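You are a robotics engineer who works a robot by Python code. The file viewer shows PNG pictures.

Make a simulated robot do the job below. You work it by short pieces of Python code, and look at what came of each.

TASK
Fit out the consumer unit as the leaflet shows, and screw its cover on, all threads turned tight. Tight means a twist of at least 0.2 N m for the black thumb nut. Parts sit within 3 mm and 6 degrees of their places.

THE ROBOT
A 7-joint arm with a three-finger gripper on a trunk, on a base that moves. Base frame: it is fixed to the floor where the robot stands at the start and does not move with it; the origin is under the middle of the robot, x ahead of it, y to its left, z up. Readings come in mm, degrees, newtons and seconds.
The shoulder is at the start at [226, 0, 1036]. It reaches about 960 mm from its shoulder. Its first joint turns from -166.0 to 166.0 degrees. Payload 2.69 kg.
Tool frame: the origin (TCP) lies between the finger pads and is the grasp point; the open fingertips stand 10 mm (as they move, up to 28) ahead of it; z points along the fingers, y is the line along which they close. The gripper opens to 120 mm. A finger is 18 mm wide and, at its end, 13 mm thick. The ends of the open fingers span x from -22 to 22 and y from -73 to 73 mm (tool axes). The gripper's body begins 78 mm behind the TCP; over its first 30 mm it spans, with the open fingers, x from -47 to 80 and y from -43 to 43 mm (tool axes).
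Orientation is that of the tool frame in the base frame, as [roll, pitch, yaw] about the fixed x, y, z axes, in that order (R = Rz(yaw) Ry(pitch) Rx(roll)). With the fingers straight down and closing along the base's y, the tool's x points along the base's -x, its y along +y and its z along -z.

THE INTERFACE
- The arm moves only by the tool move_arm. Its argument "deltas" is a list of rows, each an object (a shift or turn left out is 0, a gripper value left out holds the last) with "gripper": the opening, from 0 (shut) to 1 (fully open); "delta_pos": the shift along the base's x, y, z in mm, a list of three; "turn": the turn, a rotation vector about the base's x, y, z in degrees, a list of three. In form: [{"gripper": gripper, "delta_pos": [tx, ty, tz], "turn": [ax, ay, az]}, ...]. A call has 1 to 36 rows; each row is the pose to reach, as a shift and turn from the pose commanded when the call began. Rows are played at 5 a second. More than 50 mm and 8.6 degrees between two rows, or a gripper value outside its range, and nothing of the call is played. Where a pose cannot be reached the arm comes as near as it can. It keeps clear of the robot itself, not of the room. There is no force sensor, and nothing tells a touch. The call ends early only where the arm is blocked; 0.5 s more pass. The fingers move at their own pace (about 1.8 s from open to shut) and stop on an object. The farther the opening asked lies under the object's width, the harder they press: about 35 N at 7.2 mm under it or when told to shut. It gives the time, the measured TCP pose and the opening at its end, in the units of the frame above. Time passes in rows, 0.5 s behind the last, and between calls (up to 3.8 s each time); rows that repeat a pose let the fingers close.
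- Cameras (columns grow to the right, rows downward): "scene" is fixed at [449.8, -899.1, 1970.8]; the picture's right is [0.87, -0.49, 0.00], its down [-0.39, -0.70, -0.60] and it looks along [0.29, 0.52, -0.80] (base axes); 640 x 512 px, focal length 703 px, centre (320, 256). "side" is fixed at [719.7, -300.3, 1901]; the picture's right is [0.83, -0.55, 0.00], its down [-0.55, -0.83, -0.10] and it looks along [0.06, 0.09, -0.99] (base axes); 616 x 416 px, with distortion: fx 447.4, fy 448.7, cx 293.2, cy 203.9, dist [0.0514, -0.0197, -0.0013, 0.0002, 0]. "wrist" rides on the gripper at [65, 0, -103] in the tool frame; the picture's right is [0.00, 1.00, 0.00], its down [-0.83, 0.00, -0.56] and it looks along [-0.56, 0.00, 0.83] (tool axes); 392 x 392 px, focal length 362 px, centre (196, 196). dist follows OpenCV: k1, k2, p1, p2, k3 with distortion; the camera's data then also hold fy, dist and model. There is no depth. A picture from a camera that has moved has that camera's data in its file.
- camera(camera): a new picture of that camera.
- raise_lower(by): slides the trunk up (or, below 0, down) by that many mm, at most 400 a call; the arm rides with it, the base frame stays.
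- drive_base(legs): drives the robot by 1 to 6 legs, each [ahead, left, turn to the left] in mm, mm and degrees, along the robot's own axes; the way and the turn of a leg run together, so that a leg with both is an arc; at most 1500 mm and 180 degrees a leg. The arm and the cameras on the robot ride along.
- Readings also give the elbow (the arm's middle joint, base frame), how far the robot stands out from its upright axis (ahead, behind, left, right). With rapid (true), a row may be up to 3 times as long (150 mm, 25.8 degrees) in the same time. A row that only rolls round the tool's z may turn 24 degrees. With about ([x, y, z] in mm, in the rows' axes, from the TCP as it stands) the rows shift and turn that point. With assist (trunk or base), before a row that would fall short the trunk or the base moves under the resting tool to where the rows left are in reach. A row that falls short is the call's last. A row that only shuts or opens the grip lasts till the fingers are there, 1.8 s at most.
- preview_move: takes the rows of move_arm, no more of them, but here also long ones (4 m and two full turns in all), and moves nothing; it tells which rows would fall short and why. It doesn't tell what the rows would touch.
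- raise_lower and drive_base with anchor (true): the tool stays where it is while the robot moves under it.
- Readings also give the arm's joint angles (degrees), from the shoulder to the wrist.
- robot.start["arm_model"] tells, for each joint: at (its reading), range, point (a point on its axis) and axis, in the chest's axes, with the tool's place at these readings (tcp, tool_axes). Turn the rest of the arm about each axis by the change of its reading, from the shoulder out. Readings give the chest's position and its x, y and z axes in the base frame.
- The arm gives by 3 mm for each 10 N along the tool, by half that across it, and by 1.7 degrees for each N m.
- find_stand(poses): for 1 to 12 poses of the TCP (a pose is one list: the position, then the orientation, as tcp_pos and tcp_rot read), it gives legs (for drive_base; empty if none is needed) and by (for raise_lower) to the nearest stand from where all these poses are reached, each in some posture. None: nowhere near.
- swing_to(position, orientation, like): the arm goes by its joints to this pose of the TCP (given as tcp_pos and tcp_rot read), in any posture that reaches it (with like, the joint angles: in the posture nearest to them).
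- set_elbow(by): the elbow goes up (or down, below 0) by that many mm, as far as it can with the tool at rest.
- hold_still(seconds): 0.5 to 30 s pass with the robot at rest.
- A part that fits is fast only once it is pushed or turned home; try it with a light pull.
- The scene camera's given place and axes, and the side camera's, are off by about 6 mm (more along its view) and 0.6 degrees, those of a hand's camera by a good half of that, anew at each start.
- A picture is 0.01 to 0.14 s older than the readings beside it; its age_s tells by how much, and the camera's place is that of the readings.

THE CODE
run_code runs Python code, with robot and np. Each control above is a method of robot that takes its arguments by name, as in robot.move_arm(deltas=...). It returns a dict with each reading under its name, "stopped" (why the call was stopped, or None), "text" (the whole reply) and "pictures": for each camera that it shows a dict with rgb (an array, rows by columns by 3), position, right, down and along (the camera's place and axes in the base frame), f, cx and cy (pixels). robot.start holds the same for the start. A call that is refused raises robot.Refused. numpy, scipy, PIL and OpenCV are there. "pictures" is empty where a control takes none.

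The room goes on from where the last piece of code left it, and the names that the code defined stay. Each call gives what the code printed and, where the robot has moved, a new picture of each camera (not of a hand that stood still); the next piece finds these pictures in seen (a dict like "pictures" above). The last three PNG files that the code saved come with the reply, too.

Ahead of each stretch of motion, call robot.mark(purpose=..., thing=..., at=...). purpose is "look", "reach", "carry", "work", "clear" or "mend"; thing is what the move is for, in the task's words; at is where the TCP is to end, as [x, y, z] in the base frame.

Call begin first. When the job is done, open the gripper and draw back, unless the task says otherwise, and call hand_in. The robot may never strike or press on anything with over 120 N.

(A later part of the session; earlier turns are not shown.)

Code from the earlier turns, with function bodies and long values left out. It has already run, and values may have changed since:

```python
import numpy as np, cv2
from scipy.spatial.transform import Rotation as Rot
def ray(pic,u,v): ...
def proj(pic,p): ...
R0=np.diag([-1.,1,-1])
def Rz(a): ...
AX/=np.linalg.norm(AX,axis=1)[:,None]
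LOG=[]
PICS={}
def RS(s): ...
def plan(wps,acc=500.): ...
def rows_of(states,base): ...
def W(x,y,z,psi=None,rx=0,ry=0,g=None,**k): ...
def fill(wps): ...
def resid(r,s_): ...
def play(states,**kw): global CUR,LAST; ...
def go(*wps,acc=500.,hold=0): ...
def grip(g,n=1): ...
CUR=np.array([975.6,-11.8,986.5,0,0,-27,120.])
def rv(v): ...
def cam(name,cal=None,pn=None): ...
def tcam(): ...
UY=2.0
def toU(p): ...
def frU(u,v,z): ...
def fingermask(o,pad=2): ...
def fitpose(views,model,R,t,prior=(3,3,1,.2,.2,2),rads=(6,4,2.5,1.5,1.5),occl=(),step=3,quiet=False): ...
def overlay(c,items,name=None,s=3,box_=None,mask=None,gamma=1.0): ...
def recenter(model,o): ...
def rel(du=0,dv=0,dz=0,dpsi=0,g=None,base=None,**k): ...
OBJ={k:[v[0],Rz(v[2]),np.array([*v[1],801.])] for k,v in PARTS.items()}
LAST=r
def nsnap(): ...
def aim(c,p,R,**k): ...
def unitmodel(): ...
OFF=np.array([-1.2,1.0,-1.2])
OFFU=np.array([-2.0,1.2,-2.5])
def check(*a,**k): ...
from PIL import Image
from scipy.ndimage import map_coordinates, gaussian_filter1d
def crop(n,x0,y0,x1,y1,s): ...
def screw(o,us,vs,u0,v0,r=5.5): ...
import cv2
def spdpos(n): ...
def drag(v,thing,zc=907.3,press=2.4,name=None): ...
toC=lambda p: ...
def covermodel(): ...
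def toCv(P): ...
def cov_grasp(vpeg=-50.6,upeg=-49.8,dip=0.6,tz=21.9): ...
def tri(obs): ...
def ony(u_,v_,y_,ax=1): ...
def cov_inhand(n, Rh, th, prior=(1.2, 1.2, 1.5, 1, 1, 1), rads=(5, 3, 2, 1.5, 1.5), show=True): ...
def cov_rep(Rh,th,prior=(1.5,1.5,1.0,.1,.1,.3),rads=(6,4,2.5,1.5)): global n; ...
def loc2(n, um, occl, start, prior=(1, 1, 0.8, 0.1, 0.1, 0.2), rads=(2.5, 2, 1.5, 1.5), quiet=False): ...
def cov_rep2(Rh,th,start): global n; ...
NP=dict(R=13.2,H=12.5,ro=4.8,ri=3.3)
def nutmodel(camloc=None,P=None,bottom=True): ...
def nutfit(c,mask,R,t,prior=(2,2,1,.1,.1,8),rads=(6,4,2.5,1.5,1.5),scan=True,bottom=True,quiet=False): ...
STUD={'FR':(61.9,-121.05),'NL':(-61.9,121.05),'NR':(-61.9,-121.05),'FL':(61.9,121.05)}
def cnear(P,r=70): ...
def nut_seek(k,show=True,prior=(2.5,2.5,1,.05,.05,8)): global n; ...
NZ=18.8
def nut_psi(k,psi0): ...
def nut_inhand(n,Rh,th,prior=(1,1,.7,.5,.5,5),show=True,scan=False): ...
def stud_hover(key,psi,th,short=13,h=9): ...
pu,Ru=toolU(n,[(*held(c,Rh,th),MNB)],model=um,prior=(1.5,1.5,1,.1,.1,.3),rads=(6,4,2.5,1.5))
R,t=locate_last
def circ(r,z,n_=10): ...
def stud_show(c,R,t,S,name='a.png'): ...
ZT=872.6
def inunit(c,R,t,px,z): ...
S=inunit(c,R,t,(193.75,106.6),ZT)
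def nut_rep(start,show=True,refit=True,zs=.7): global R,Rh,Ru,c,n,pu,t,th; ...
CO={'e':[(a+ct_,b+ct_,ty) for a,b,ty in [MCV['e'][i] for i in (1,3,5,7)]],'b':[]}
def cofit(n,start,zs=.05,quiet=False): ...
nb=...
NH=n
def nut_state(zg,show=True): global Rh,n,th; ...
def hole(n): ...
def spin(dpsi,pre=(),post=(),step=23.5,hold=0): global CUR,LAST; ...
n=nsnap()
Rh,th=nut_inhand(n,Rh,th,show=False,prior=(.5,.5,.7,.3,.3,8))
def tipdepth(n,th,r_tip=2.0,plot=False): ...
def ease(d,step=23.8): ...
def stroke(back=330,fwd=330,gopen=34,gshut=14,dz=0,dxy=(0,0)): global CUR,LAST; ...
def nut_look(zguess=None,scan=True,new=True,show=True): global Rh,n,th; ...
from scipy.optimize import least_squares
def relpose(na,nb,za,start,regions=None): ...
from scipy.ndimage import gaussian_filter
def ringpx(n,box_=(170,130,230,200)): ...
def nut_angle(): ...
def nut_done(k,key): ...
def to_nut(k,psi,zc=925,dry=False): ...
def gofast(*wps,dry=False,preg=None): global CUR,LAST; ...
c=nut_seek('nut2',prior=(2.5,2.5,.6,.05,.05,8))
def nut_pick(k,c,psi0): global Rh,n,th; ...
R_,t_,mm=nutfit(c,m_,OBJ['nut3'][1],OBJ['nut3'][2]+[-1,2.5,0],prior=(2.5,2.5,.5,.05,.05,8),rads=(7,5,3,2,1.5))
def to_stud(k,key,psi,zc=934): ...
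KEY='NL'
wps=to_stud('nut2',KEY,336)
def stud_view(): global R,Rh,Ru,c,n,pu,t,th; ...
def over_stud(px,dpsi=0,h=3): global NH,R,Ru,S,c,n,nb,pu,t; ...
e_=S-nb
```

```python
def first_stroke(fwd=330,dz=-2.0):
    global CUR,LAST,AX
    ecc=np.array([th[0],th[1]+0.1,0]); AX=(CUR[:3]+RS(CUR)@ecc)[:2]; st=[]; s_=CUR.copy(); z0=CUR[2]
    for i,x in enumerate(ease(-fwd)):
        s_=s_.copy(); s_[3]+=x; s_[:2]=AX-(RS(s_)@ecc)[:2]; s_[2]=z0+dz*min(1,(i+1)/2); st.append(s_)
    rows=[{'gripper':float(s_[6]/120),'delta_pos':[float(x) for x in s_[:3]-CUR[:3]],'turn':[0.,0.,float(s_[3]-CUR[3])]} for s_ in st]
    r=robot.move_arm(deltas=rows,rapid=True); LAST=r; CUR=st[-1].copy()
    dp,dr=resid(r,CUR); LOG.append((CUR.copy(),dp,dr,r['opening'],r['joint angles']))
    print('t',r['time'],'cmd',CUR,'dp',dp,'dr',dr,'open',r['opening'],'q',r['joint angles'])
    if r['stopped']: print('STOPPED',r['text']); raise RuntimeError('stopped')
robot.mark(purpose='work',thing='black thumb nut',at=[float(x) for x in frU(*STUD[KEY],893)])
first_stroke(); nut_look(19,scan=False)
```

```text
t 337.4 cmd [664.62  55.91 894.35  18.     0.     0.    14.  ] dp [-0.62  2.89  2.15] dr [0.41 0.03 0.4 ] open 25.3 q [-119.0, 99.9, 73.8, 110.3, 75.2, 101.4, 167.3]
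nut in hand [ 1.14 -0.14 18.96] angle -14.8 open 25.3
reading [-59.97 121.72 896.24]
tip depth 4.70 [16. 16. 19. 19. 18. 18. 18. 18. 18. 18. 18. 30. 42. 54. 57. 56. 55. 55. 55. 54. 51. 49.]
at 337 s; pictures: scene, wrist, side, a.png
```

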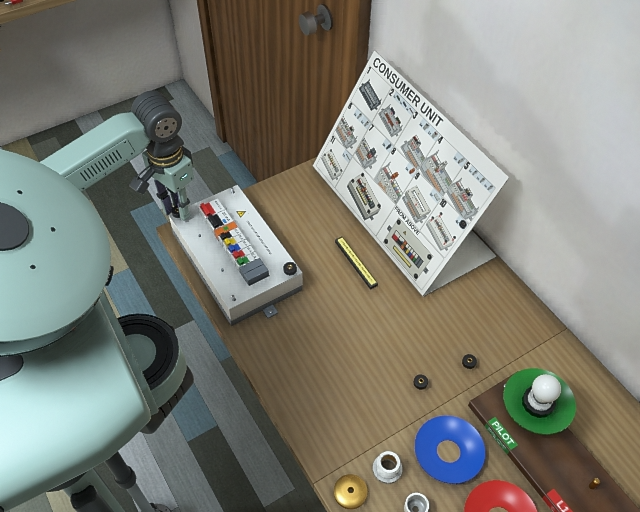

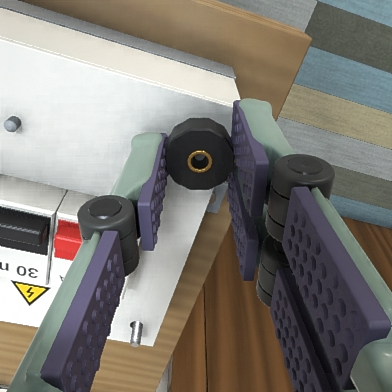

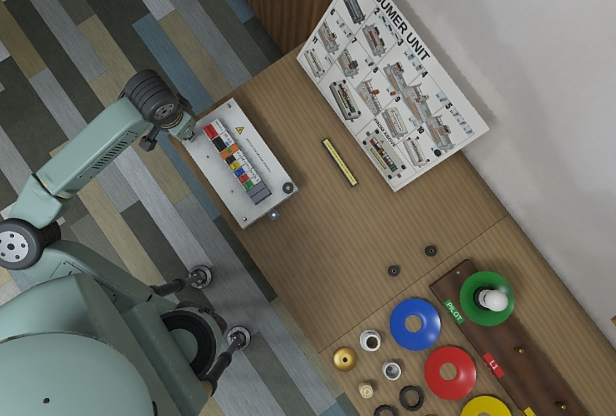

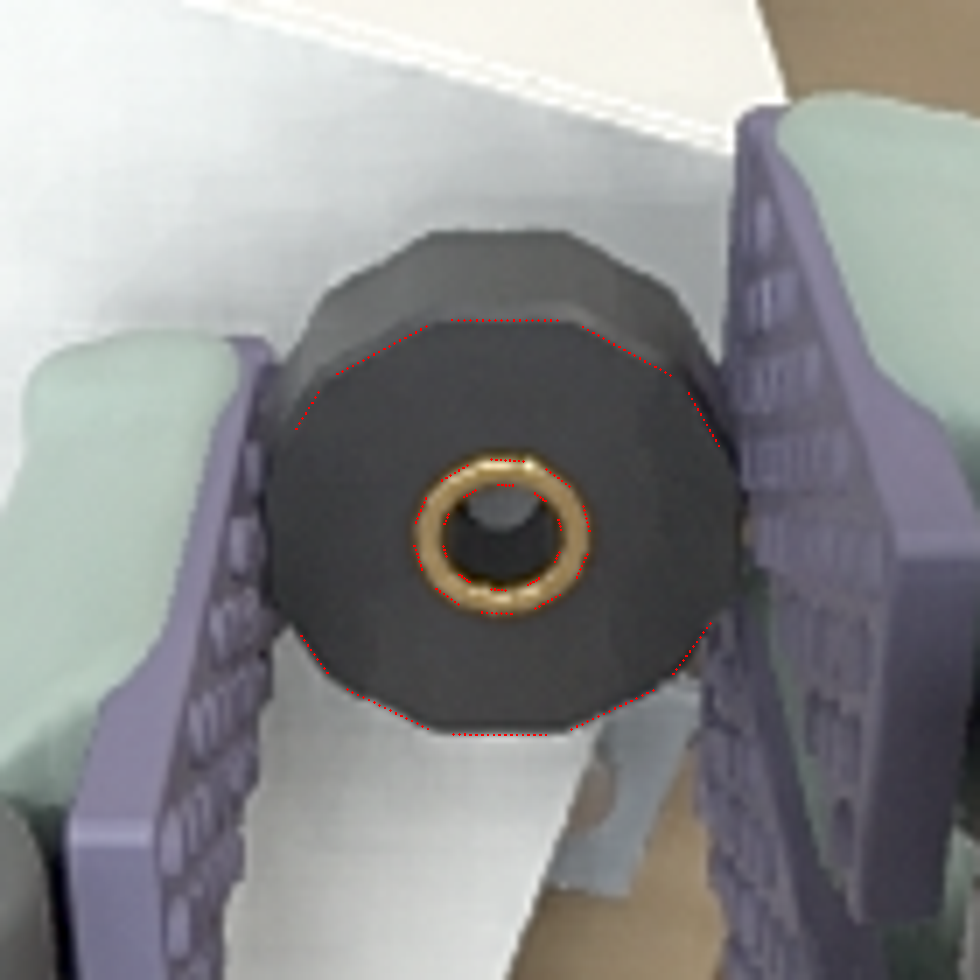

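```python
def strokes(N,zg,dxy=(0,0),dz=0,back=330):
    out=[]
    for i in range(N):
        stroke(back,back,dxy=dxy,dz=dz); d=nut_look(zg,scan=True); out.append(d); zg=th[2]+0.7; dz=0
        # centre on the nut as it stood when the fingers closed
        ex=th[0]; dxy=tuple((Rz(CUR[3]+back)@R0@[ex*0.8,0,0])[:2]) if abs(ex)>0.9 else (0,0)
        if len(out)>1 and out[-2]-out[-1]<0.3 or d<2.1: break
    return out,dxy
D_,dxy=strokes(3,17,dxy=tuple(AX-CUR[:2])); print(D_,dxy)
```

```text
t 345.7 cmd [663.43  55.41 894.35  18.     0.     0.    14.  ] dp [-1.93  3.09 -2.05] dr [0.06 0.13 0.2 ] open 24.6 q [-118.9, 99.0, 73.0, 110.4, 75.4, 102.6, 167.3]
nut in hand [-1.08 -0.   16.14] angle -15.2 open 24.6
reading [-61.33 121.04 892.32]
tip depth 4.00 [15. 13. 17. 16. 16. 16. 15. 15. 15. 23. 39. 58. 56. 56. 57. 58. 57. 54. 53. 52. 50. 57.]
t 353.7 cmd [664.28  55.23 894.35  18.     0.     0.    14.  ] dp [-1.38  3.17 -2.55] dr [0.19 0.06 0.1 ] open 25.1 q [-119.1, 99.8, 73.8, 110.4, 75.1, 101.4, 167.7]
nut in hand [ 0.45 -0.15 17.2 ] angle -14.5 open 25.1
reading [-61.14 121.82 891.93]
tip depth 2.90 [15. 14. 17. 17. 16. 16. 15. 23. 41. 58. 68. 66. 65. 65. 64. 64. 65. 67. 68. 63. 62. 63.]
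t 361.8 cmd [664.28  55.23 894.35  18.     0.     0.    14.  ] dp [-1.48  3.17 -2.95] dr [ 0.31 -0.32  0.4 ] open 25.1 q [-119.0, 98.4, 73.1, 110.8, 76.2, 102.2, 167.2]
nut in hand [ 0.29 -0.21 18.  ] angle -44.4 open 25.1
reading [-60.84 121.38 891.33]
tip depth 2.05 [12. 17. 18. 17. 16. 33. 58. 90. 88. 85. 84. 84. 84. 86. 87. 88. 90. 91. 88. 88. 91. 81.]
[np.float64(4.000000000000004), np.float64(2.9000000000000035), np.float64(2.0500000000000025)] (0, 0)
at 362 s; pictures: scene, wrist, side, a.png
```

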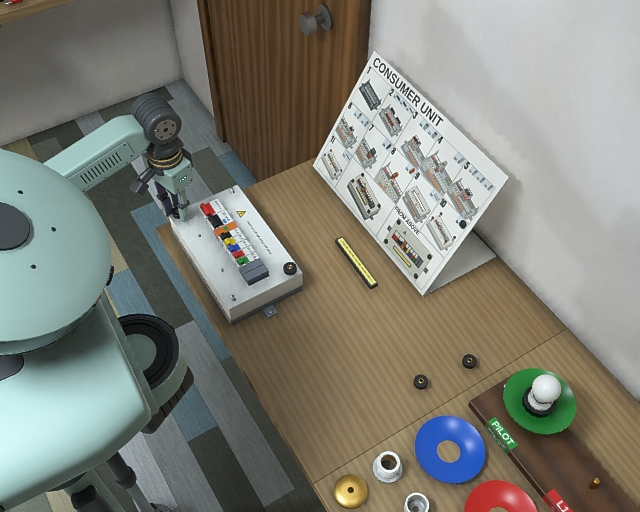

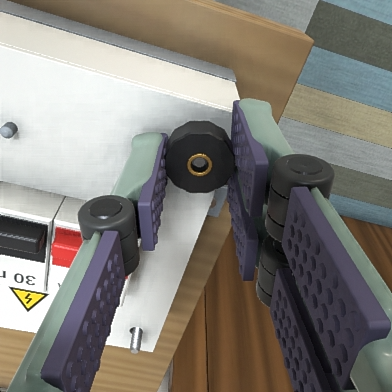

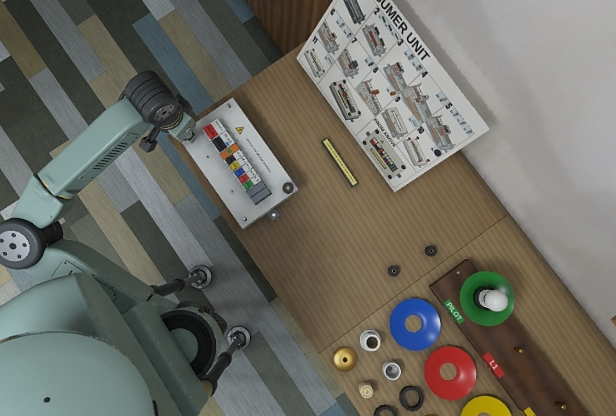

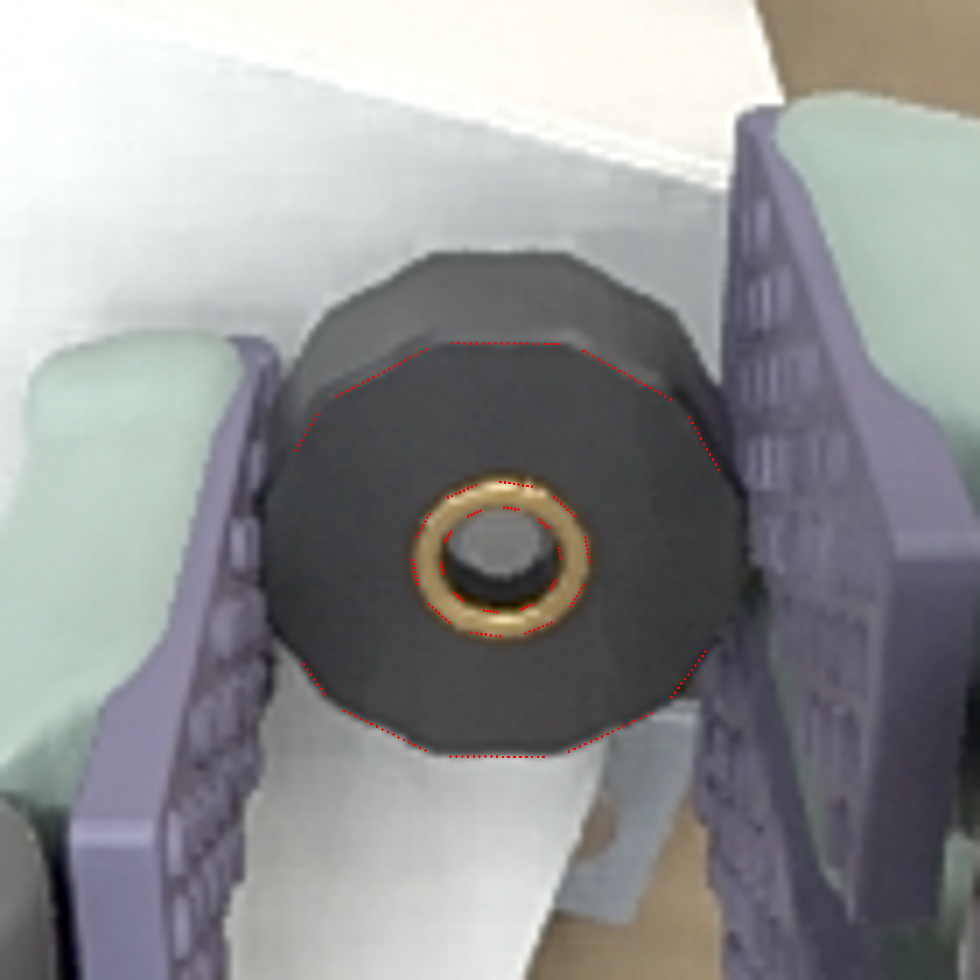

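```python
def finish(back=210,dz=1.0,dxy=(0,0)):
    stroke(back,back-11,dz=dz,dxy=dxy); d0=nut_look(th[2]+dz+.3); a0=nut_angle(); n0=n
    spin(-11); d1=nut_look(th[2]); a1=nut_angle()
    print('depths',d0,d1,'nut turned %.1f of 11 degrees'%(-((a1-a0+15)%30-15)))
    Image.fromarray(np.concatenate([(255*(crop(k,150,110,250,210,6)/255.)**.6).astype(np.uint8) for k in (n0,n)],1)).save('b.png')
finish()
```

```text
t 368.2 cmd [664.28  55.23 895.35  29.     0.     0.    14.  ] dp [-2.98  3.07 -1.95] dr [-0.07  0.53  0.9 ] open 24.8 q [-119.4, 101.2, 74.9, 110.3, 74.0, 100.5, 156.3]
nut in hand [-1.49  0.11 19.06] angle -48.3 open 24.8
reading [-62.09 120.62 894.  ]
tip depth 1.35 [14. 12. 14. 14. 26. 46. 65. 73. 70. 71. 71. 69. 69. 69. 68. 67. 67. 68. 69. 68. 64. 57.]
t 368.7 cmd [664.28  55.23 895.35  18.     0.     0.    14.  ] dp [-2.98  3.07 -1.95] dr [-0.    0.63  1.2 ] open 24.8 q [-119.1, 100.1, 74.1, 110.3, 74.8, 101.7, 166.7]
nut in hand [-1.53  0.03 19.17] angle -77.0 open 24.8
reading [-62.45 121.3  893.56]
tip depth 1.70 [14. 11. 14. 14. 26. 46. 71. 81. 79. 81. 81. 80. 79. 79. 79. 80. 80. 82. 83. 83. 75. 60.]
depths 1.3500000000000023 1.7000000000000024 nut turned 12.0 of 11 degrees
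at 369 s; pictures: scene, wrist, side, a.png, b.png
```

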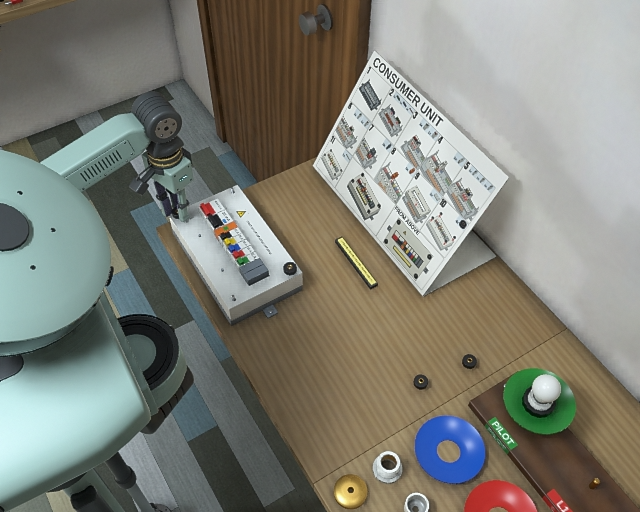

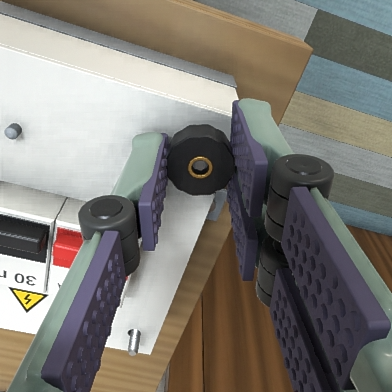

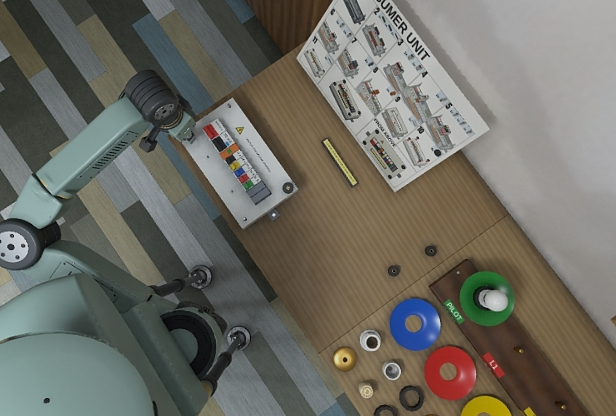

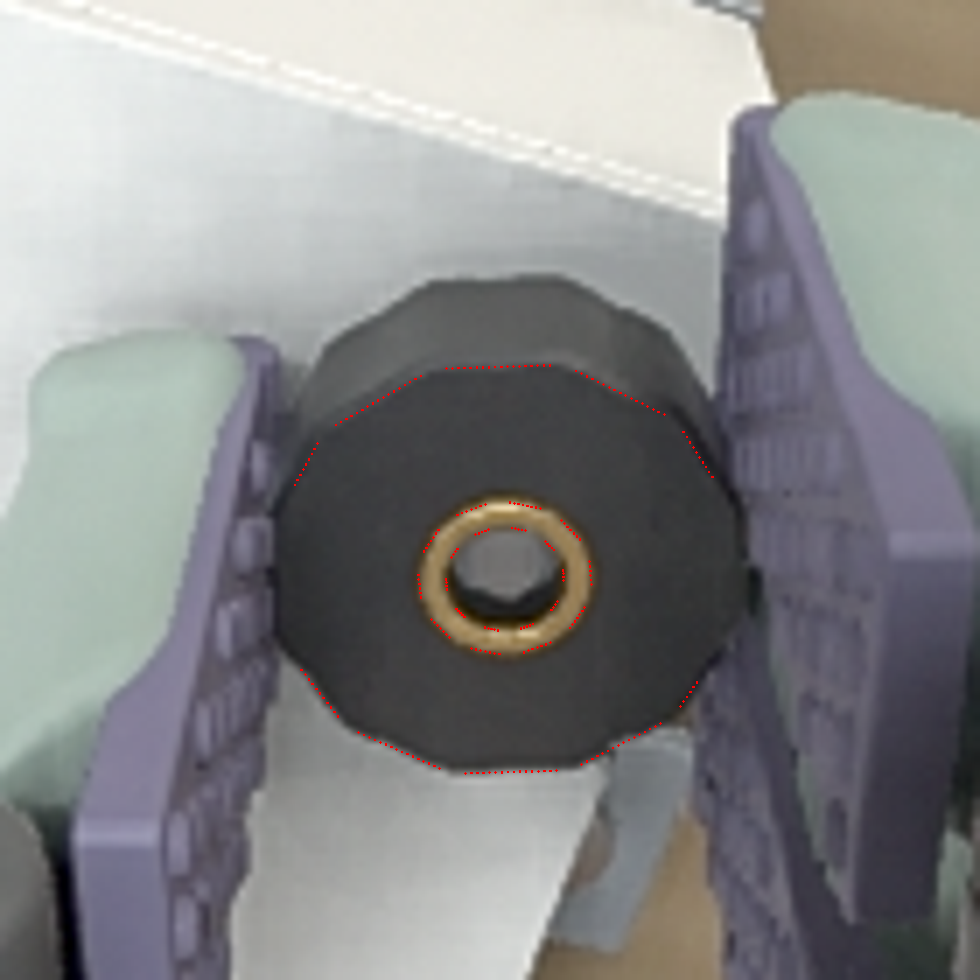

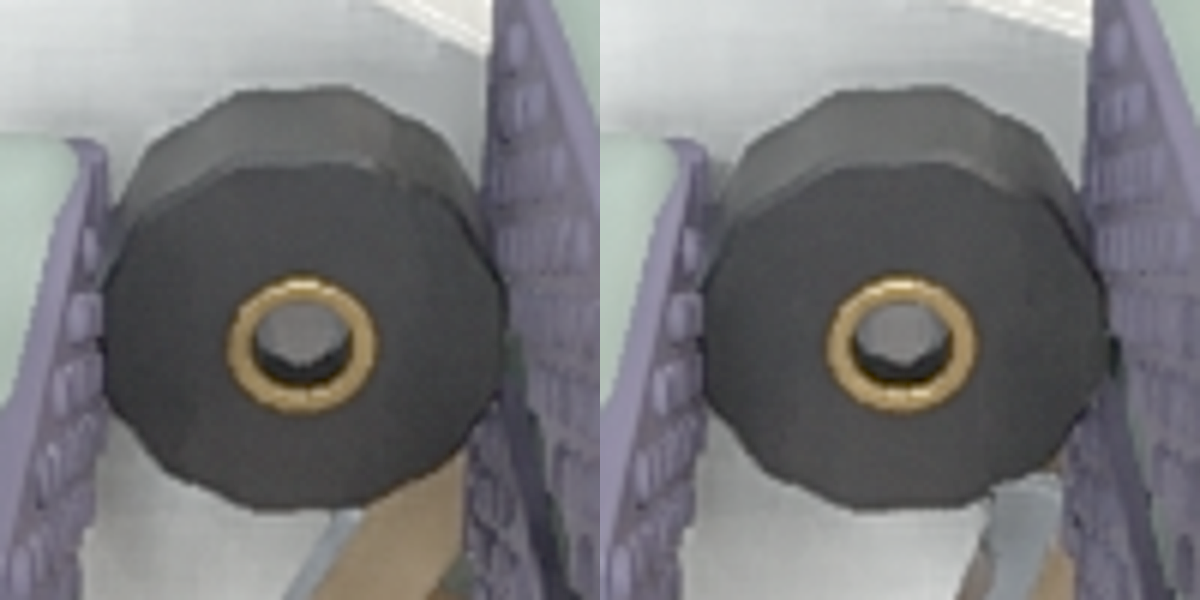

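```python
nL=n; rotL=np.array(LAST['tcp_rot'])
grip(36); nU=nsnap()
def yawfit(k):
    r0=toU(cam(k)['p']); c_,R_,t_,pu_,Ru_=cofit(k,(r0[0],r0[1],r0[2]),zs=.5,quiet=True); return Rot.from_matrix(Ru_@R0.T).as_euler('ZYX',degrees=True)[0],pu_
print(yawfit(nL),yawfit(nU))
def spring(na,nb):
    """relative turn of the hand between two pictures, from the scene's features"""
    ca=cam(na); ct=tcam(); pua=toU(ca['p']); Rua=Rz(-UY)@ca['R']
    A=gaussian_filter(PICS[na]['rgb'].astype(float).mean(2),1.0); B=gaussian_filter(PICS[nb]['rgb'].astype(float).mean(2),1.0)
    gm=np.hypot(*np.gradient(A)); m=~(fingermask(PICS[na]['open'],7)|fingermask(PICS[nb]['open'],7))
    yy,xx=np.mgrid[:392,:392]; m&=np.hypot(xx-199,yy-160)>52; m&=(xx>14)&(xx<378)&(yy>14)&(yy<378)&(gm>2.5)
    P=[];I=[]
    for x_,y_ in zip(xx[m],yy[m]):
        o,d=ray(ct,x_+.5,y_+.5); o=pua+Rua@o; d=Rua@d
        p=o+d*(877.4-o[2])/d[2]
        if not(abs(p[0])<23.3 and abs(p[1])<108.3):
            if abs(p[0])<34 and abs(p[1])<118: continue
            p=o+d*(861.3-o[2])/d[2]
            if abs(p[0])>81.5 or abs(p[1]+.8)>136.5: continue
        P.append(p); I.append(A[y_,x_])
    P=np.array(P); I=np.array(I); cb=cam(nb); x0=np.r_[toU(cb['p'])-pua,0,0,0,1,0]
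    def f(x):
        Rb=rv(x[3:6])@Rua; px=proj(ct,(P-pua-x[:3])@Rb)
        return np.r_[x[6]*map_coordinates(B,[px[:,1]-.5,px[:,0]-.5],order=1,mode='nearest')+x[7]-I,x[3:5]*30]
    s=least_squares(f,x0,loss='soft_l1',f_scale=4,x_scale=[1,1,1,.2,.2,.2,.05,5])
    print('n',len(P),'rel',s.x,'rms %.1f'%np.sqrt(np.median(s.fun**2)),'-> twist %.2f Nm'%(-s.x[5]/1.7)); return s.x
spring(nL,nU)
```

```text
t 369.4 cmd [664.28  55.23 895.35  18.     0.     0.    36.  ] dp [-1.38  2.77 -1.85] dr [-0.28  0.22  0.4 ] open 35.7 q [-119.0, 99.9, 74.0, 110.2, 74.7, 101.5, 167.5]
(np.float64(17.23984217705842), array([-62.88, 120.45, 893.53])) (np.float64(16.426551183211913), array([-60.96, 120.62, 892.83]))
n 2773 rel [ 1.84 -0.02 -0.07 -0.42 -0.71 -0.82  0.91 -4.96] rms 4.5 -> twist 0.48 Nm
at 369 s; pictures: scene, wrist, side
```

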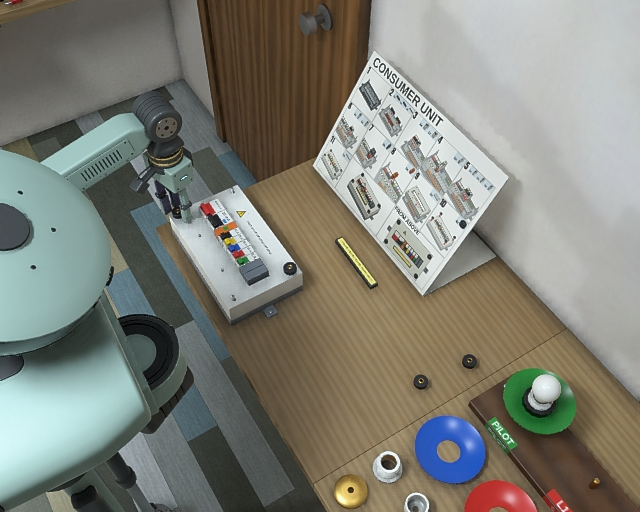

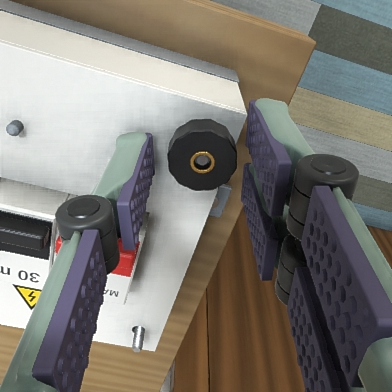

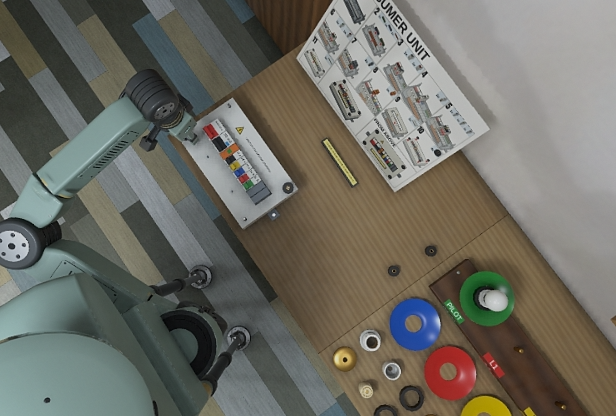

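```python
nut_done('nut2','NL')
def to_nut(k,psi,zc=931):
    P=OBJ[k][2]; hov=np.array([P[0],P[1],813.3+NZ+22])-OFF
    dxy=(hov-CUR[:3])[:2]; L=np.linalg.norm(dxy); e_=dxy/L; dp=psi-CUR[3]
    f=np.clip((-235-CUR[1])/dxy[1],0.2,0.7)
    return [W(CUR[0],CUR[1],zc,CUR[3]+6,g=36,v=150,b=14),W(*(CUR[:2]+dxy*f),zc,CUR[3]+dp*f,g=38,b=50),W(*(hov[:2]-e_*40),hov[2]+32,psi-dp*35/L,g=38,b=28),W(*hov,psi,g=38,v=110)]
wps=to_nut('nut3',165)
check(*wps,skip=('table','nut2','unit'),thr=25,need=3)
print(robot.preview_move(deltas=rows_of(plan(fill(wps))[::2],CUR))['text'])
robot.mark(purpose='reach',thing='black thumb nut',at=[float(OBJ['nut3'][2][0]),float(OBJ['nut3'][2][1]),832.0])
gofast(*wps)
c=nut_seek('nut3',prior=(2.5,2.5,.6,.05,.05,8))
```

```text
clearance {'main': (11.7, [664.0, 55.0, 895.0]), 'rcd': (18.1, [683.0, 12.0, 931.0]), 'green': (18.2, [738.0, -113.0, 931.0]), 'black': (18.2, [697.0, -19.0, 931.0]), 'yellow': (18.2, [707.0, -43.0, 931.0]), 'blue': (18.2, [728.0, -89.0, 931.0]), 'red': (18.2, [731.0, -97.0, 931.0]), 'cover': (7.4, [664.0, 55.0, 895.0]), 'nut3': (15.4, [901.0, -482.0, 855.0])}
every row is in reach
16 rows, max step 46 mm 11.6 deg
t 373.1 cmd [ 900.58 -481.59  855.3   165.      0.      0.     38.  ] dp [-0.88  0.69  0.  ] dr [ 0.41 -0.01 -0.  ] open 37.9 q [-38.2, 107.5, 85.6, 108.9, 72.1, 88.7, -56.1]
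nut fit score 0.53 [ 899.46 -479.89  813.51]
yaw 15.52761169516879 in tool [ 0.48 -0.14 40.84]
at 373 s; pictures: scene, wrist, side, a.png
```

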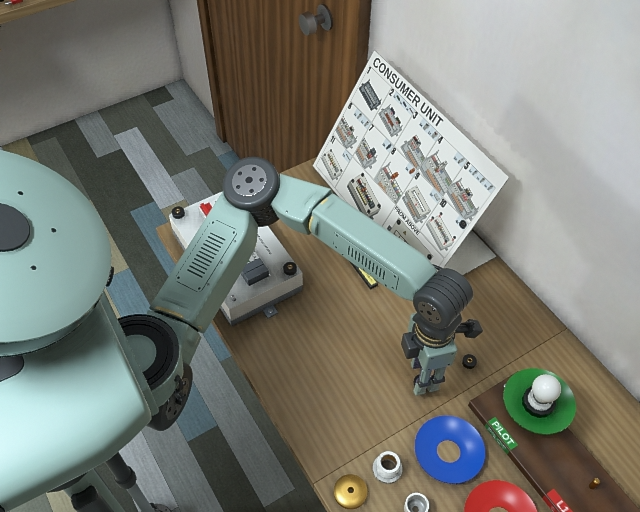

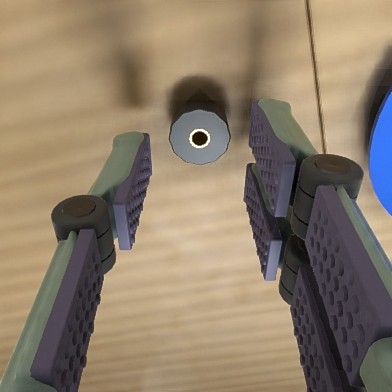

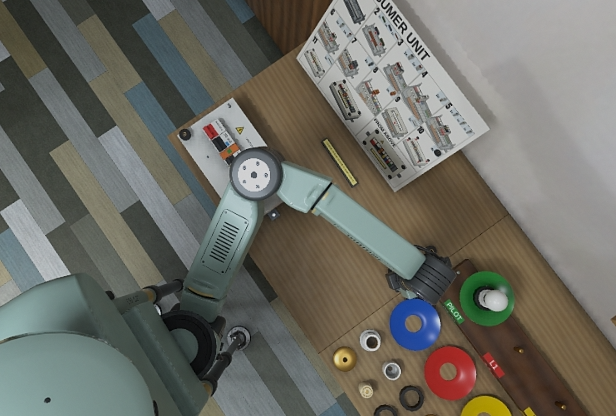

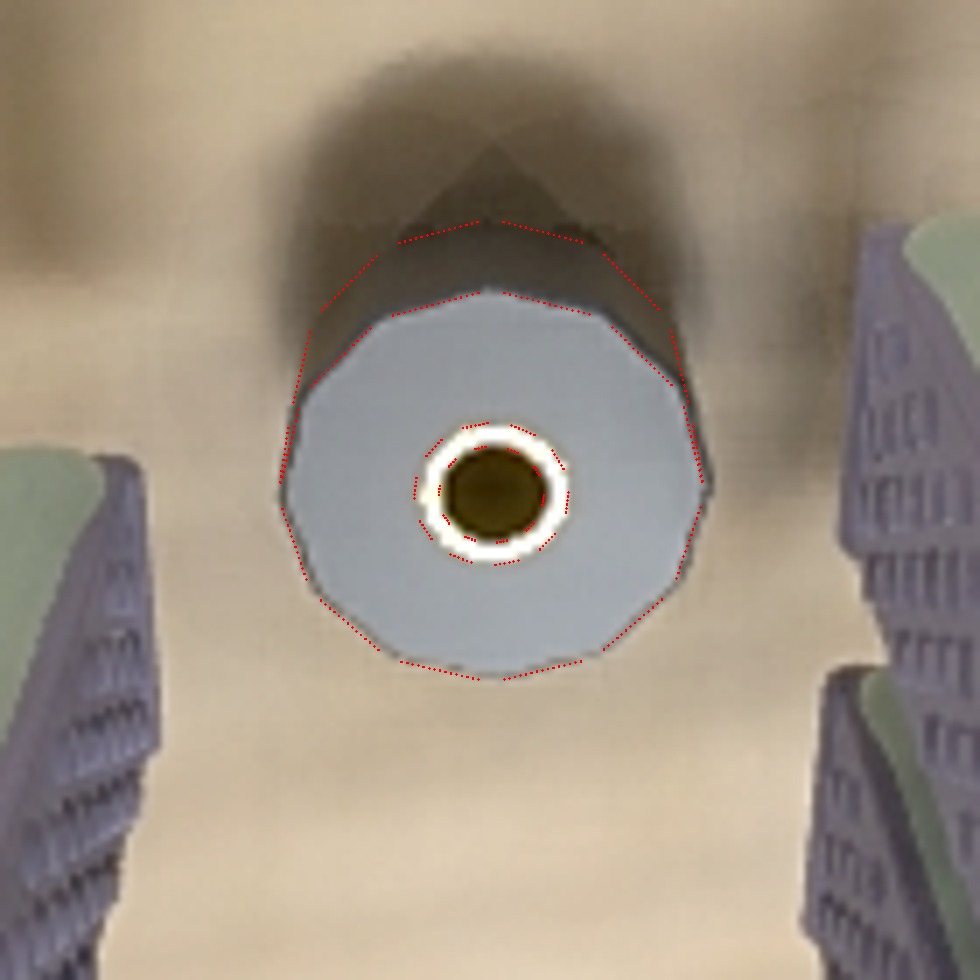

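```python
def nut_pick(k,c,psi0):
    global Rh,th,n
    ps=nut_psi(k,psi0); pg=OBJ[k][2]+[0,0,NZ]
    w_=aim(c,pg,Rz(ps)@R0,v=70,g=37); check(w_,skip=('table',),thr=12); go(w_)
    c=nut_seek(k,prior=(2,2,.15,.05,.05,3),show=False)
    Rh=c['R'].T@OBJ[k][1]; th=c['R'].T@(OBJ[k][2]-c['p'])
    if abs(th[0])>1.3 or abs(th[2]-NZ)>2.2:
        d=c['R']@((th-[0,0,NZ])*[.8,.8,.6]); s1=CUR.copy(); s1[:3]+=d; s1[6]=33; s2=s1.copy(); s2[6]=14; play([s1,s2]); th=np.array([0,0,NZ])
    else: grip(14)
    th[1]=0; nut_look(th[2],scan=True)
nut_pick('nut3',c,180)
```

```text
clearance {'nut3': (3.4, [901.0, -481.0, 833.0])}
t 375.0 cmd [ 901.1  -481.37  833.26  180.34    0.      0.     37.  ] dp [ 0.    1.57 -0.86] dr [-0.1   0.1   0.36] open 37.9 q [-38.4, 107.5, 88.8, 109.7, 73.1, 85.2, -71.4]
nut fit score 0.52 [ 898.71 -480.8   813.34]
yaw 16.86269252061299 in tool [-1.97  1.39 18.53]
t 375.9 cmd [ 899.54 -482.5   833.43  180.34    0.      0.     14.  ] dp [ 0.46  1.9  -1.63] dr [0.   0.   0.36] open 25.3 q [-38.5, 107.6, 88.8, 110.1, 73.1, 85.1, -71.8]
nut in hand [-15.19 -10.15  19.58] angle -36.7 open 25.3
reading [ 156.95 -426.11  831.82]
tip depth 4.85 [151. 149. 148. 147. 146. 145. 144. 142. 142. 141. 140. 139. 139. 139. 137. 136. 136. 136. 137. 141. 141. 138.]
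at 376 s; pictures: scene, wrist, side, a.png
```

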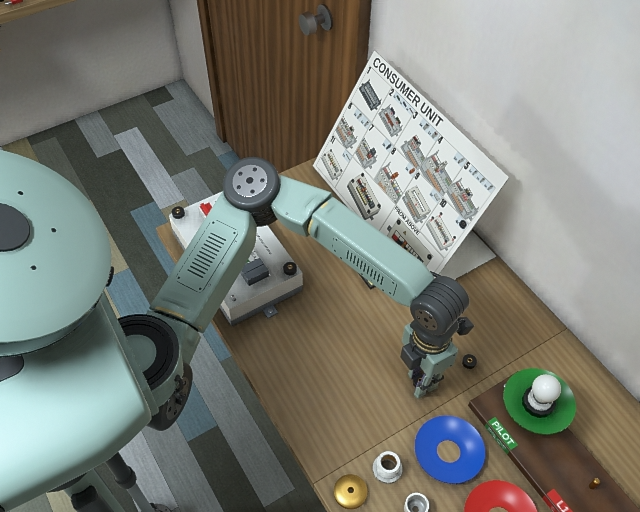

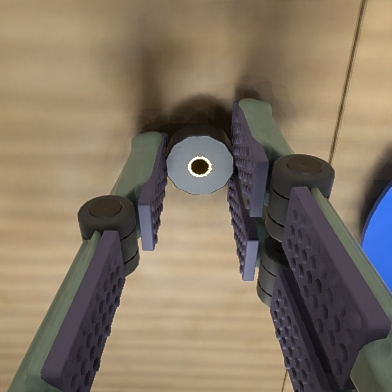

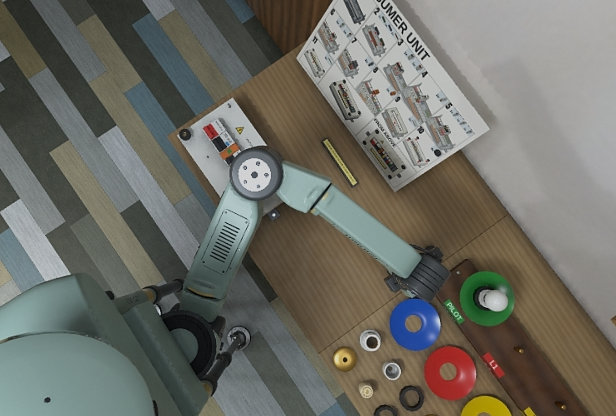

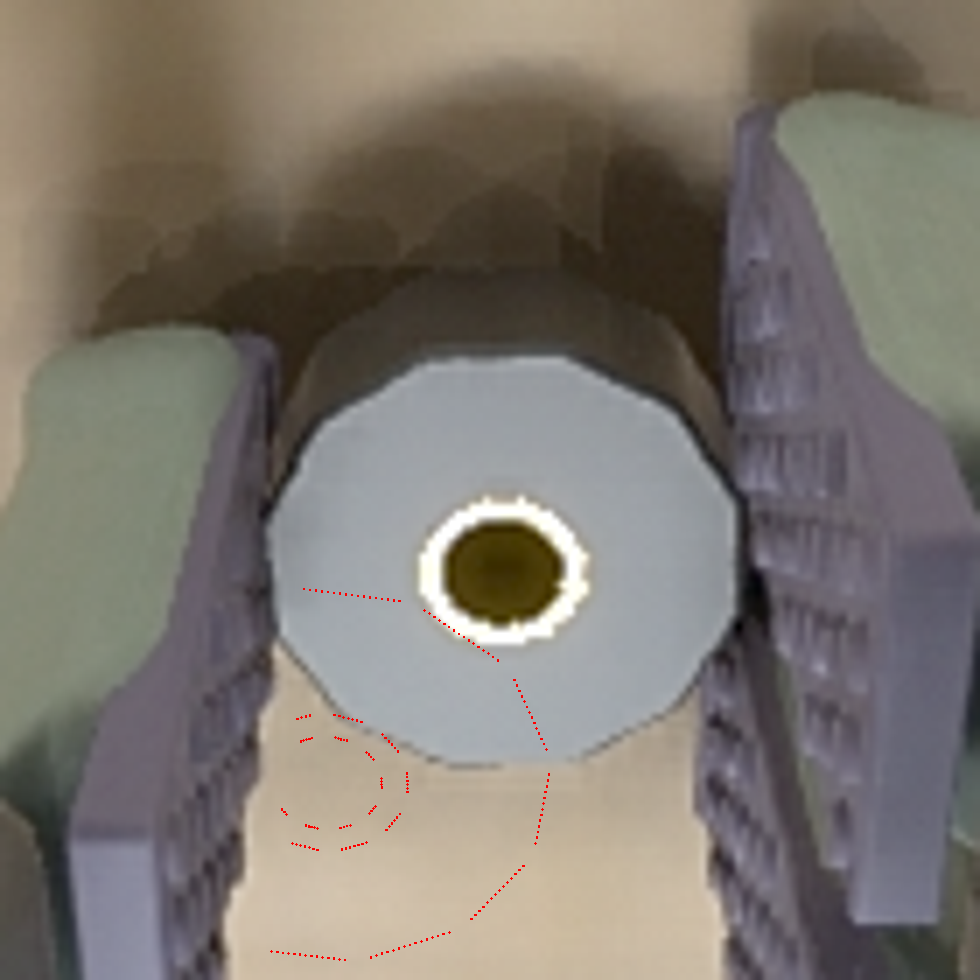

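```python
def ringpx(n,box_=(176,136,224,196)):
    a=PICS[n]['rgb'][box_[1]-20:box_[3]+20,box_[0]-20:box_[2]+20].astype(float); w=a[...,0]/255
    yy,xx=np.mgrid[-18:19,-18:19]; rr=np.hypot(xx,yy/0.9); best=[]
    for a0 in range(0,360,45):
        sec=np.abs((np.degrees(np.arctan2(yy,xx))-a0+180)%360-180)<23
        K=((rr>8.8)&(rr<12)&sec)*1.; K/=K.sum(); K2=((rr>14)&(rr<18)&sec)*1.; K-=K2/K2.sum(); best.append(cv2.filter2D(w,-1,K))
    best=np.array(best); s_=(best.min(0)+0.5*best.mean(0))[20:-20,20:-20]; j=np.unravel_index(np.argmax(s_),s_.shape)
    return j[1]+.5+box_[0],j[0]+.5+box_[1],s_.max()
for k in (n,'w174','w176',nL): print(k,ringpx(k))
Rh=c['R'].T@OBJ['nut3'][1]; nut_look(18.8,new=False)
KEY='NR'; wps=to_stud('nut3',KEY,304,zc=928)
check(*wps,skip=('table','nut3'),heldp=(OBJ['nut3'][0],Rh,th),o=25,thr=20)
print(robot.preview_move(deltas=rows_of(plan(fill(wps+[W(*(frU(*STUD[KEY],894)-OFFU),304)])),CUR))['text'])
```

```text
w194 (np.float64(199.5), np.float64(166.5), np.float64(0.5032067025083237))
w174 (np.float64(200.5), np.float64(171.5), np.float64(0.6371646610849088))
w176 (np.float64(199.5), np.float64(165.5), np.float64(0.6487171431323069))
w190 (np.float64(200.5), np.float64(167.5), np.float64(0.47293279112446696))
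nut in hand [-1.48 -0.03 20.21] angle -47.8 open 25.3
reading [ 156.95 -426.11  831.82]
tip depth 5.40 [ 30.  29.  28.  26.  24.  23.  22.  21.  20.  18.  18.  18.  20.  21.  23.  23.  24.  25.  22.  20.  60. 120.]
clearance {'unit': (8.9, [679.0, -194.0, 917.0]), 'blank1': (18.4, [679.0, -194.0, 917.0])}
every row is in reach
at 376 s; pictures: scene, wrist, side, a.png
```

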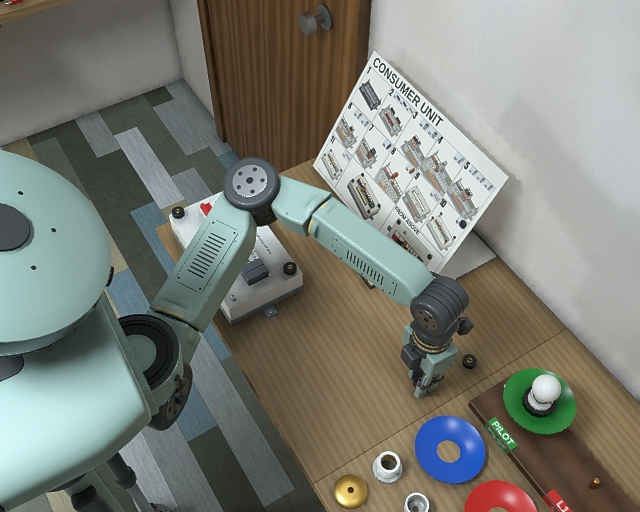

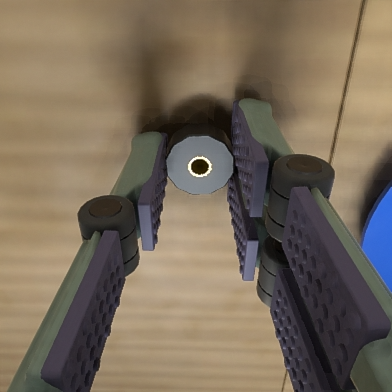

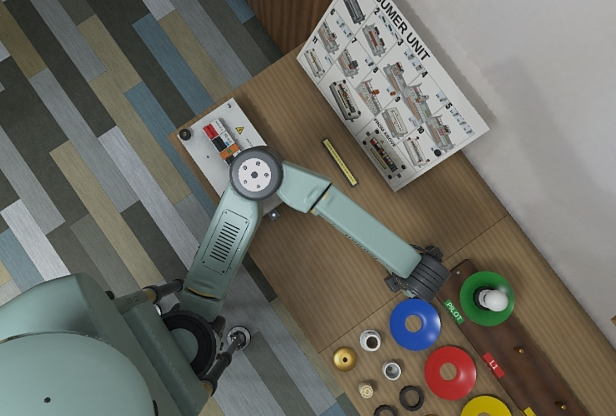

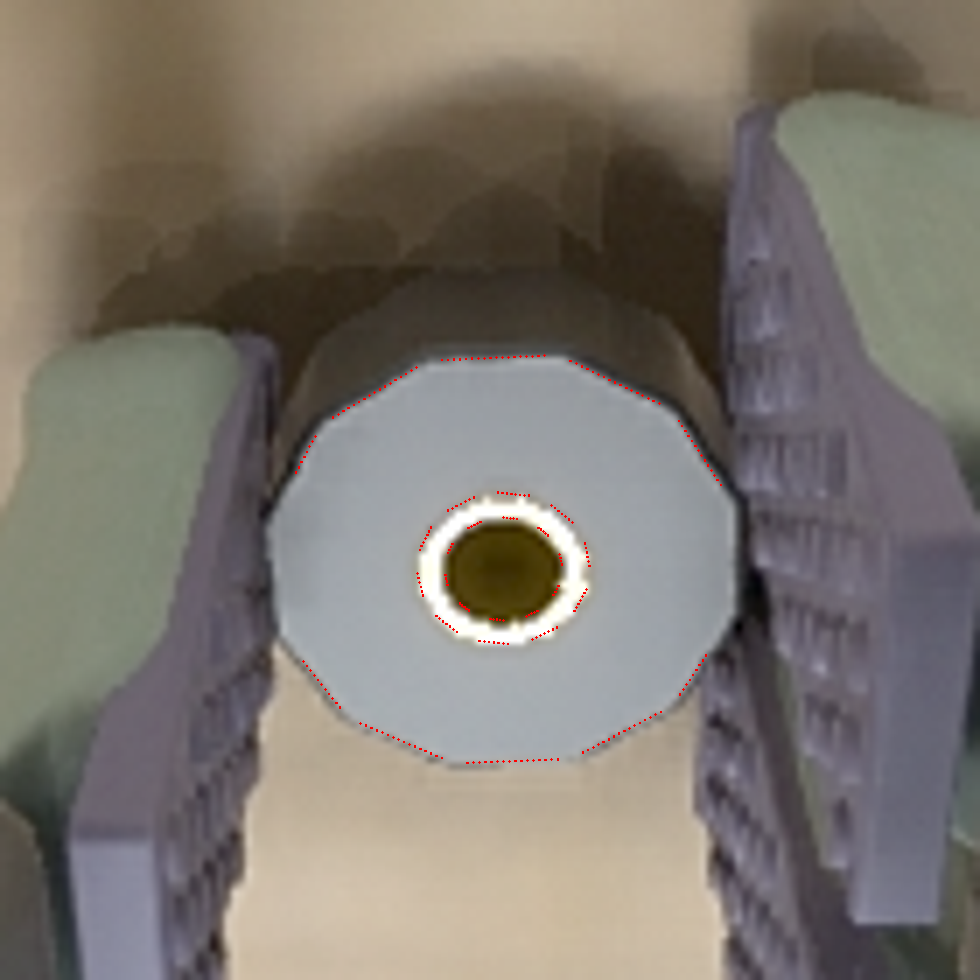

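```python
th=th+np.array([0.5,0,-1.0])
wps=to_stud('nut3',KEY,304,zc=928)
robot.mark(purpose='carry',thing='black thumb nut',at=[float(x) for x in frU(*STUD[KEY],898)])
gofast(*wps)
stud_view()
```

```text
11 rows, max step 45 mm 16.0 deg
t 378.7 cmd [ 678.91 -194.78  915.61  304.      0.      0.     14.  ] dp [-1.11  0.38  0.59] dr [0.19 0.25 0.3 ] open 25.3 q [-111.7, 109.7, 60.4, 140.0, 55.1, 92.6, -158.6]
nut in hand [-1.31  0.01 19.38] angle -48.1 open 25.3
reading [ -55.29 -131.05  916.15]
fit dx [ 0.83 -0.59  0.   -0.   -0.    0.08] sd [0.12 0.17 0.05 0.03 0.03 0.25] n 21 inl 21 med 0.09
tool [ -56.1  -130.43  914.78]
crop origin 178 86 model tip [200.14 114.6 ]
at 379 s; pictures: scene, wrist, side, b.png, a.png
```

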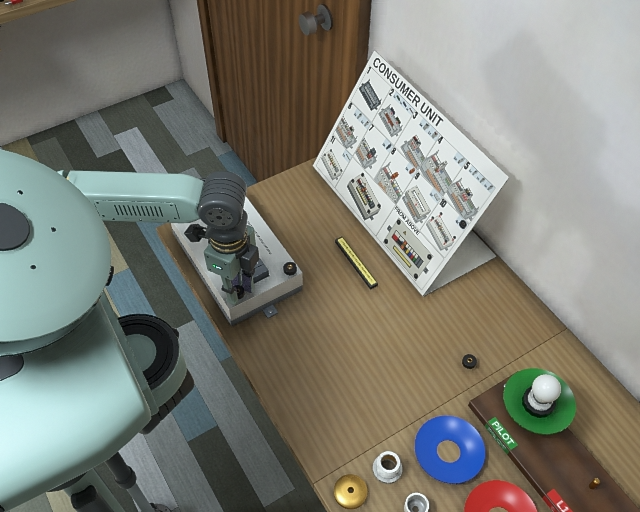

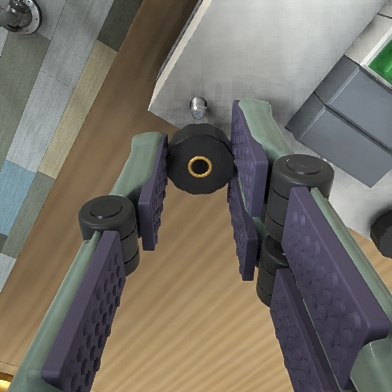

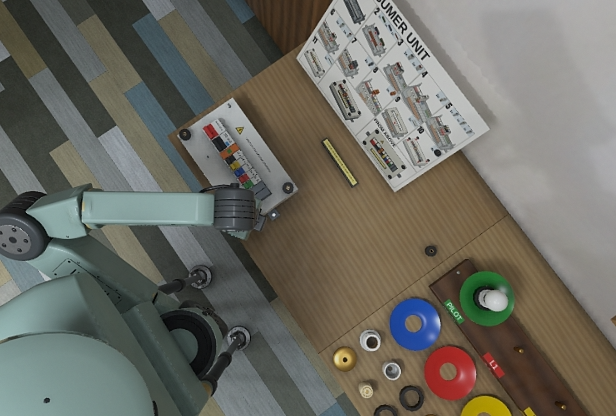

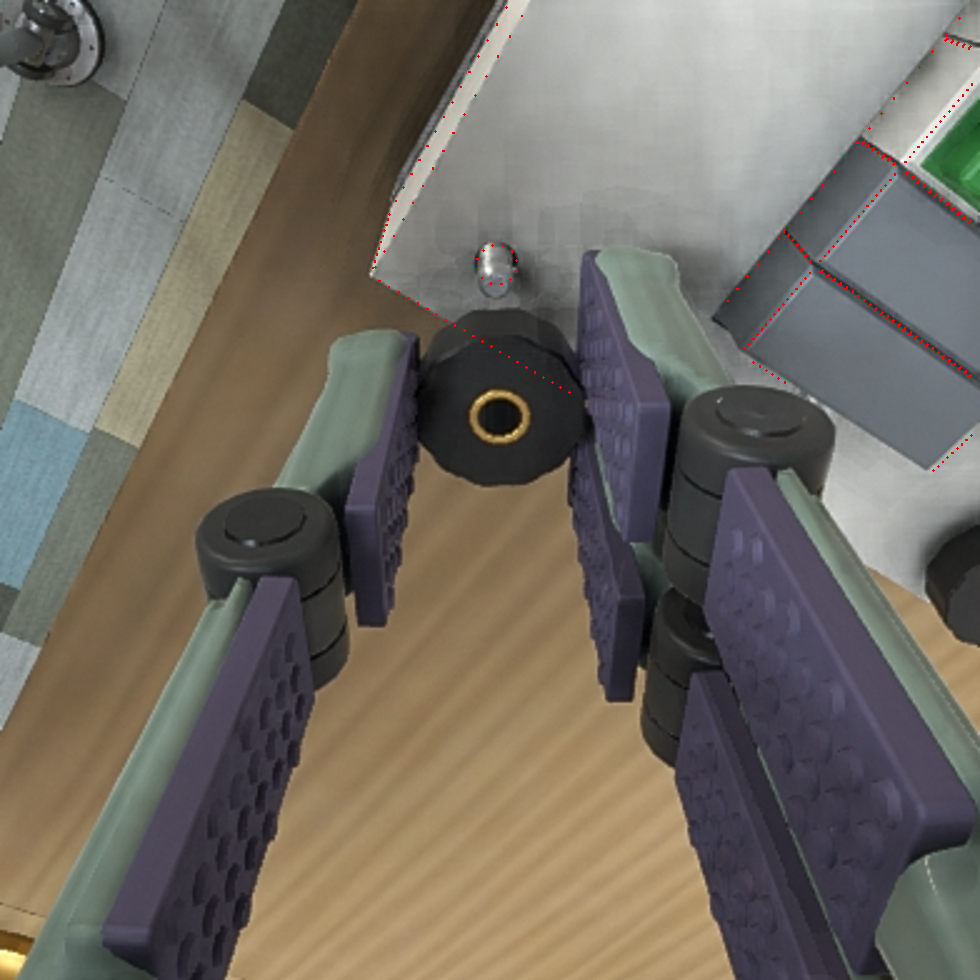

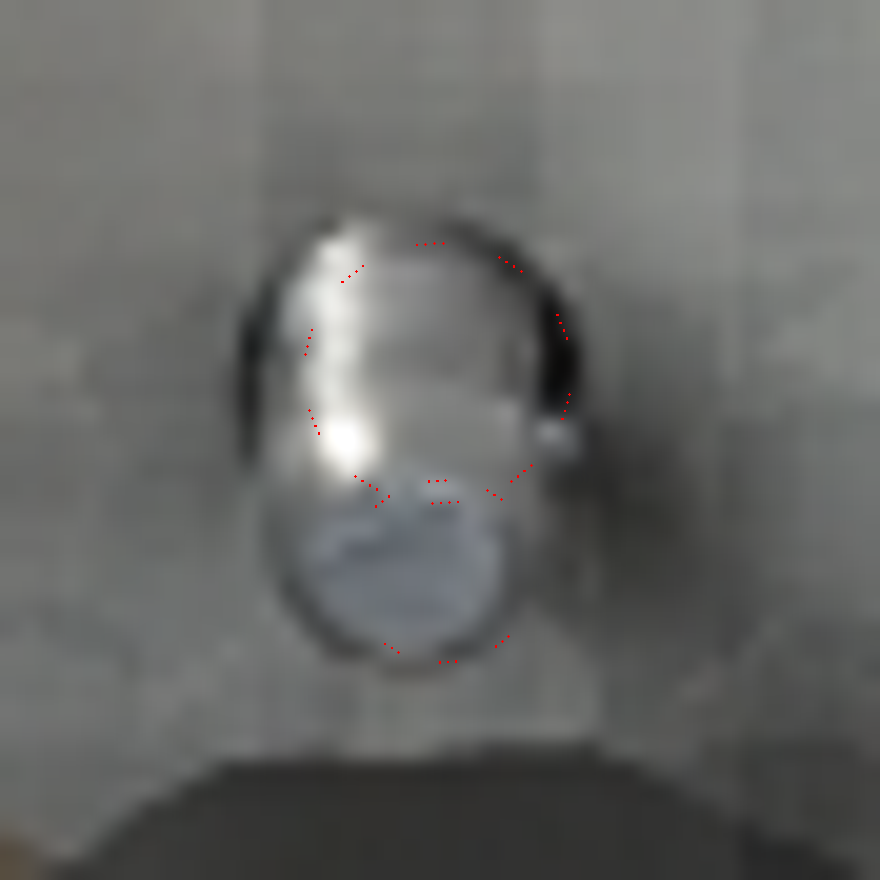

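```python
nV=n; puV=pu.copy()
over_stud((198.25,114.15),dpsi=4)
def umfit(k,z):
    r0=toU(cam(k)['p']); c_=cam(k); m=fingermask(PICS[k]['open']).copy(); cv2.circle(m.view(np.uint8),(199,158),42,1,-1)
    o=np.array([r0[0]-.8,r0[1]+.3,z]); R_,t_=fitpose([(c_,m)],recenter(unitmodel(),o),Rz(UY),c_['p'],(2,2,.05,.03,.03,.3),(5,3,2,1.5)); t_=t_-R_@o
    return R_.T@(c_['p']-t_)
a_=umfit(nV,puV[2]); b_=umfit(n,pu[2]); print('relative move by all edges',b_-a_,'by the cover',pu-puV)
```

```text
stud [ -62.67 -121.31  872.6 ] move [-7.18 10.05 -7.49]
t 379.4 cmd [ 671.39 -184.99  908.12  308.      0.      0.     14.  ] dp [-0.49  2.99 -0.72] dr [0.11 0.34 0.2 ] open 25.3 q [-114.3, 109.1, 61.6, 140.8, 56.2, 92.0, -160.1]
fit dx [-0.1  -0.96  0.   -0.   -0.    0.  ] sd [0.11 0.39 0.05 0.03 0.03 0.2 ] n 20 inl 19 med 0.08
reading [ -61.66 -120.05  907.01] tool [ -63.15 -119.43  907.29] nut-stud [0.09 0.92 3.  ]
fit dx [-0.36 -0.18 -0.01 -0.   -0.01  0.58] sd [0.08 0.07 0.05 0.03 0.03 0.08] n 241 inl 189 med 0.39
fit dx [ 0.38  0.56 -0.01 -0.   -0.    0.22] sd [0.08 0.1  0.05 0.03 0.03 0.1 ] n 164 inl 135 med 0.29
relative move by all edges [-7.14 10.3  -7.49] by the cover [-7.04 11.   -7.49]
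at 379 s; pictures: scene, wrist, side, a.png
```

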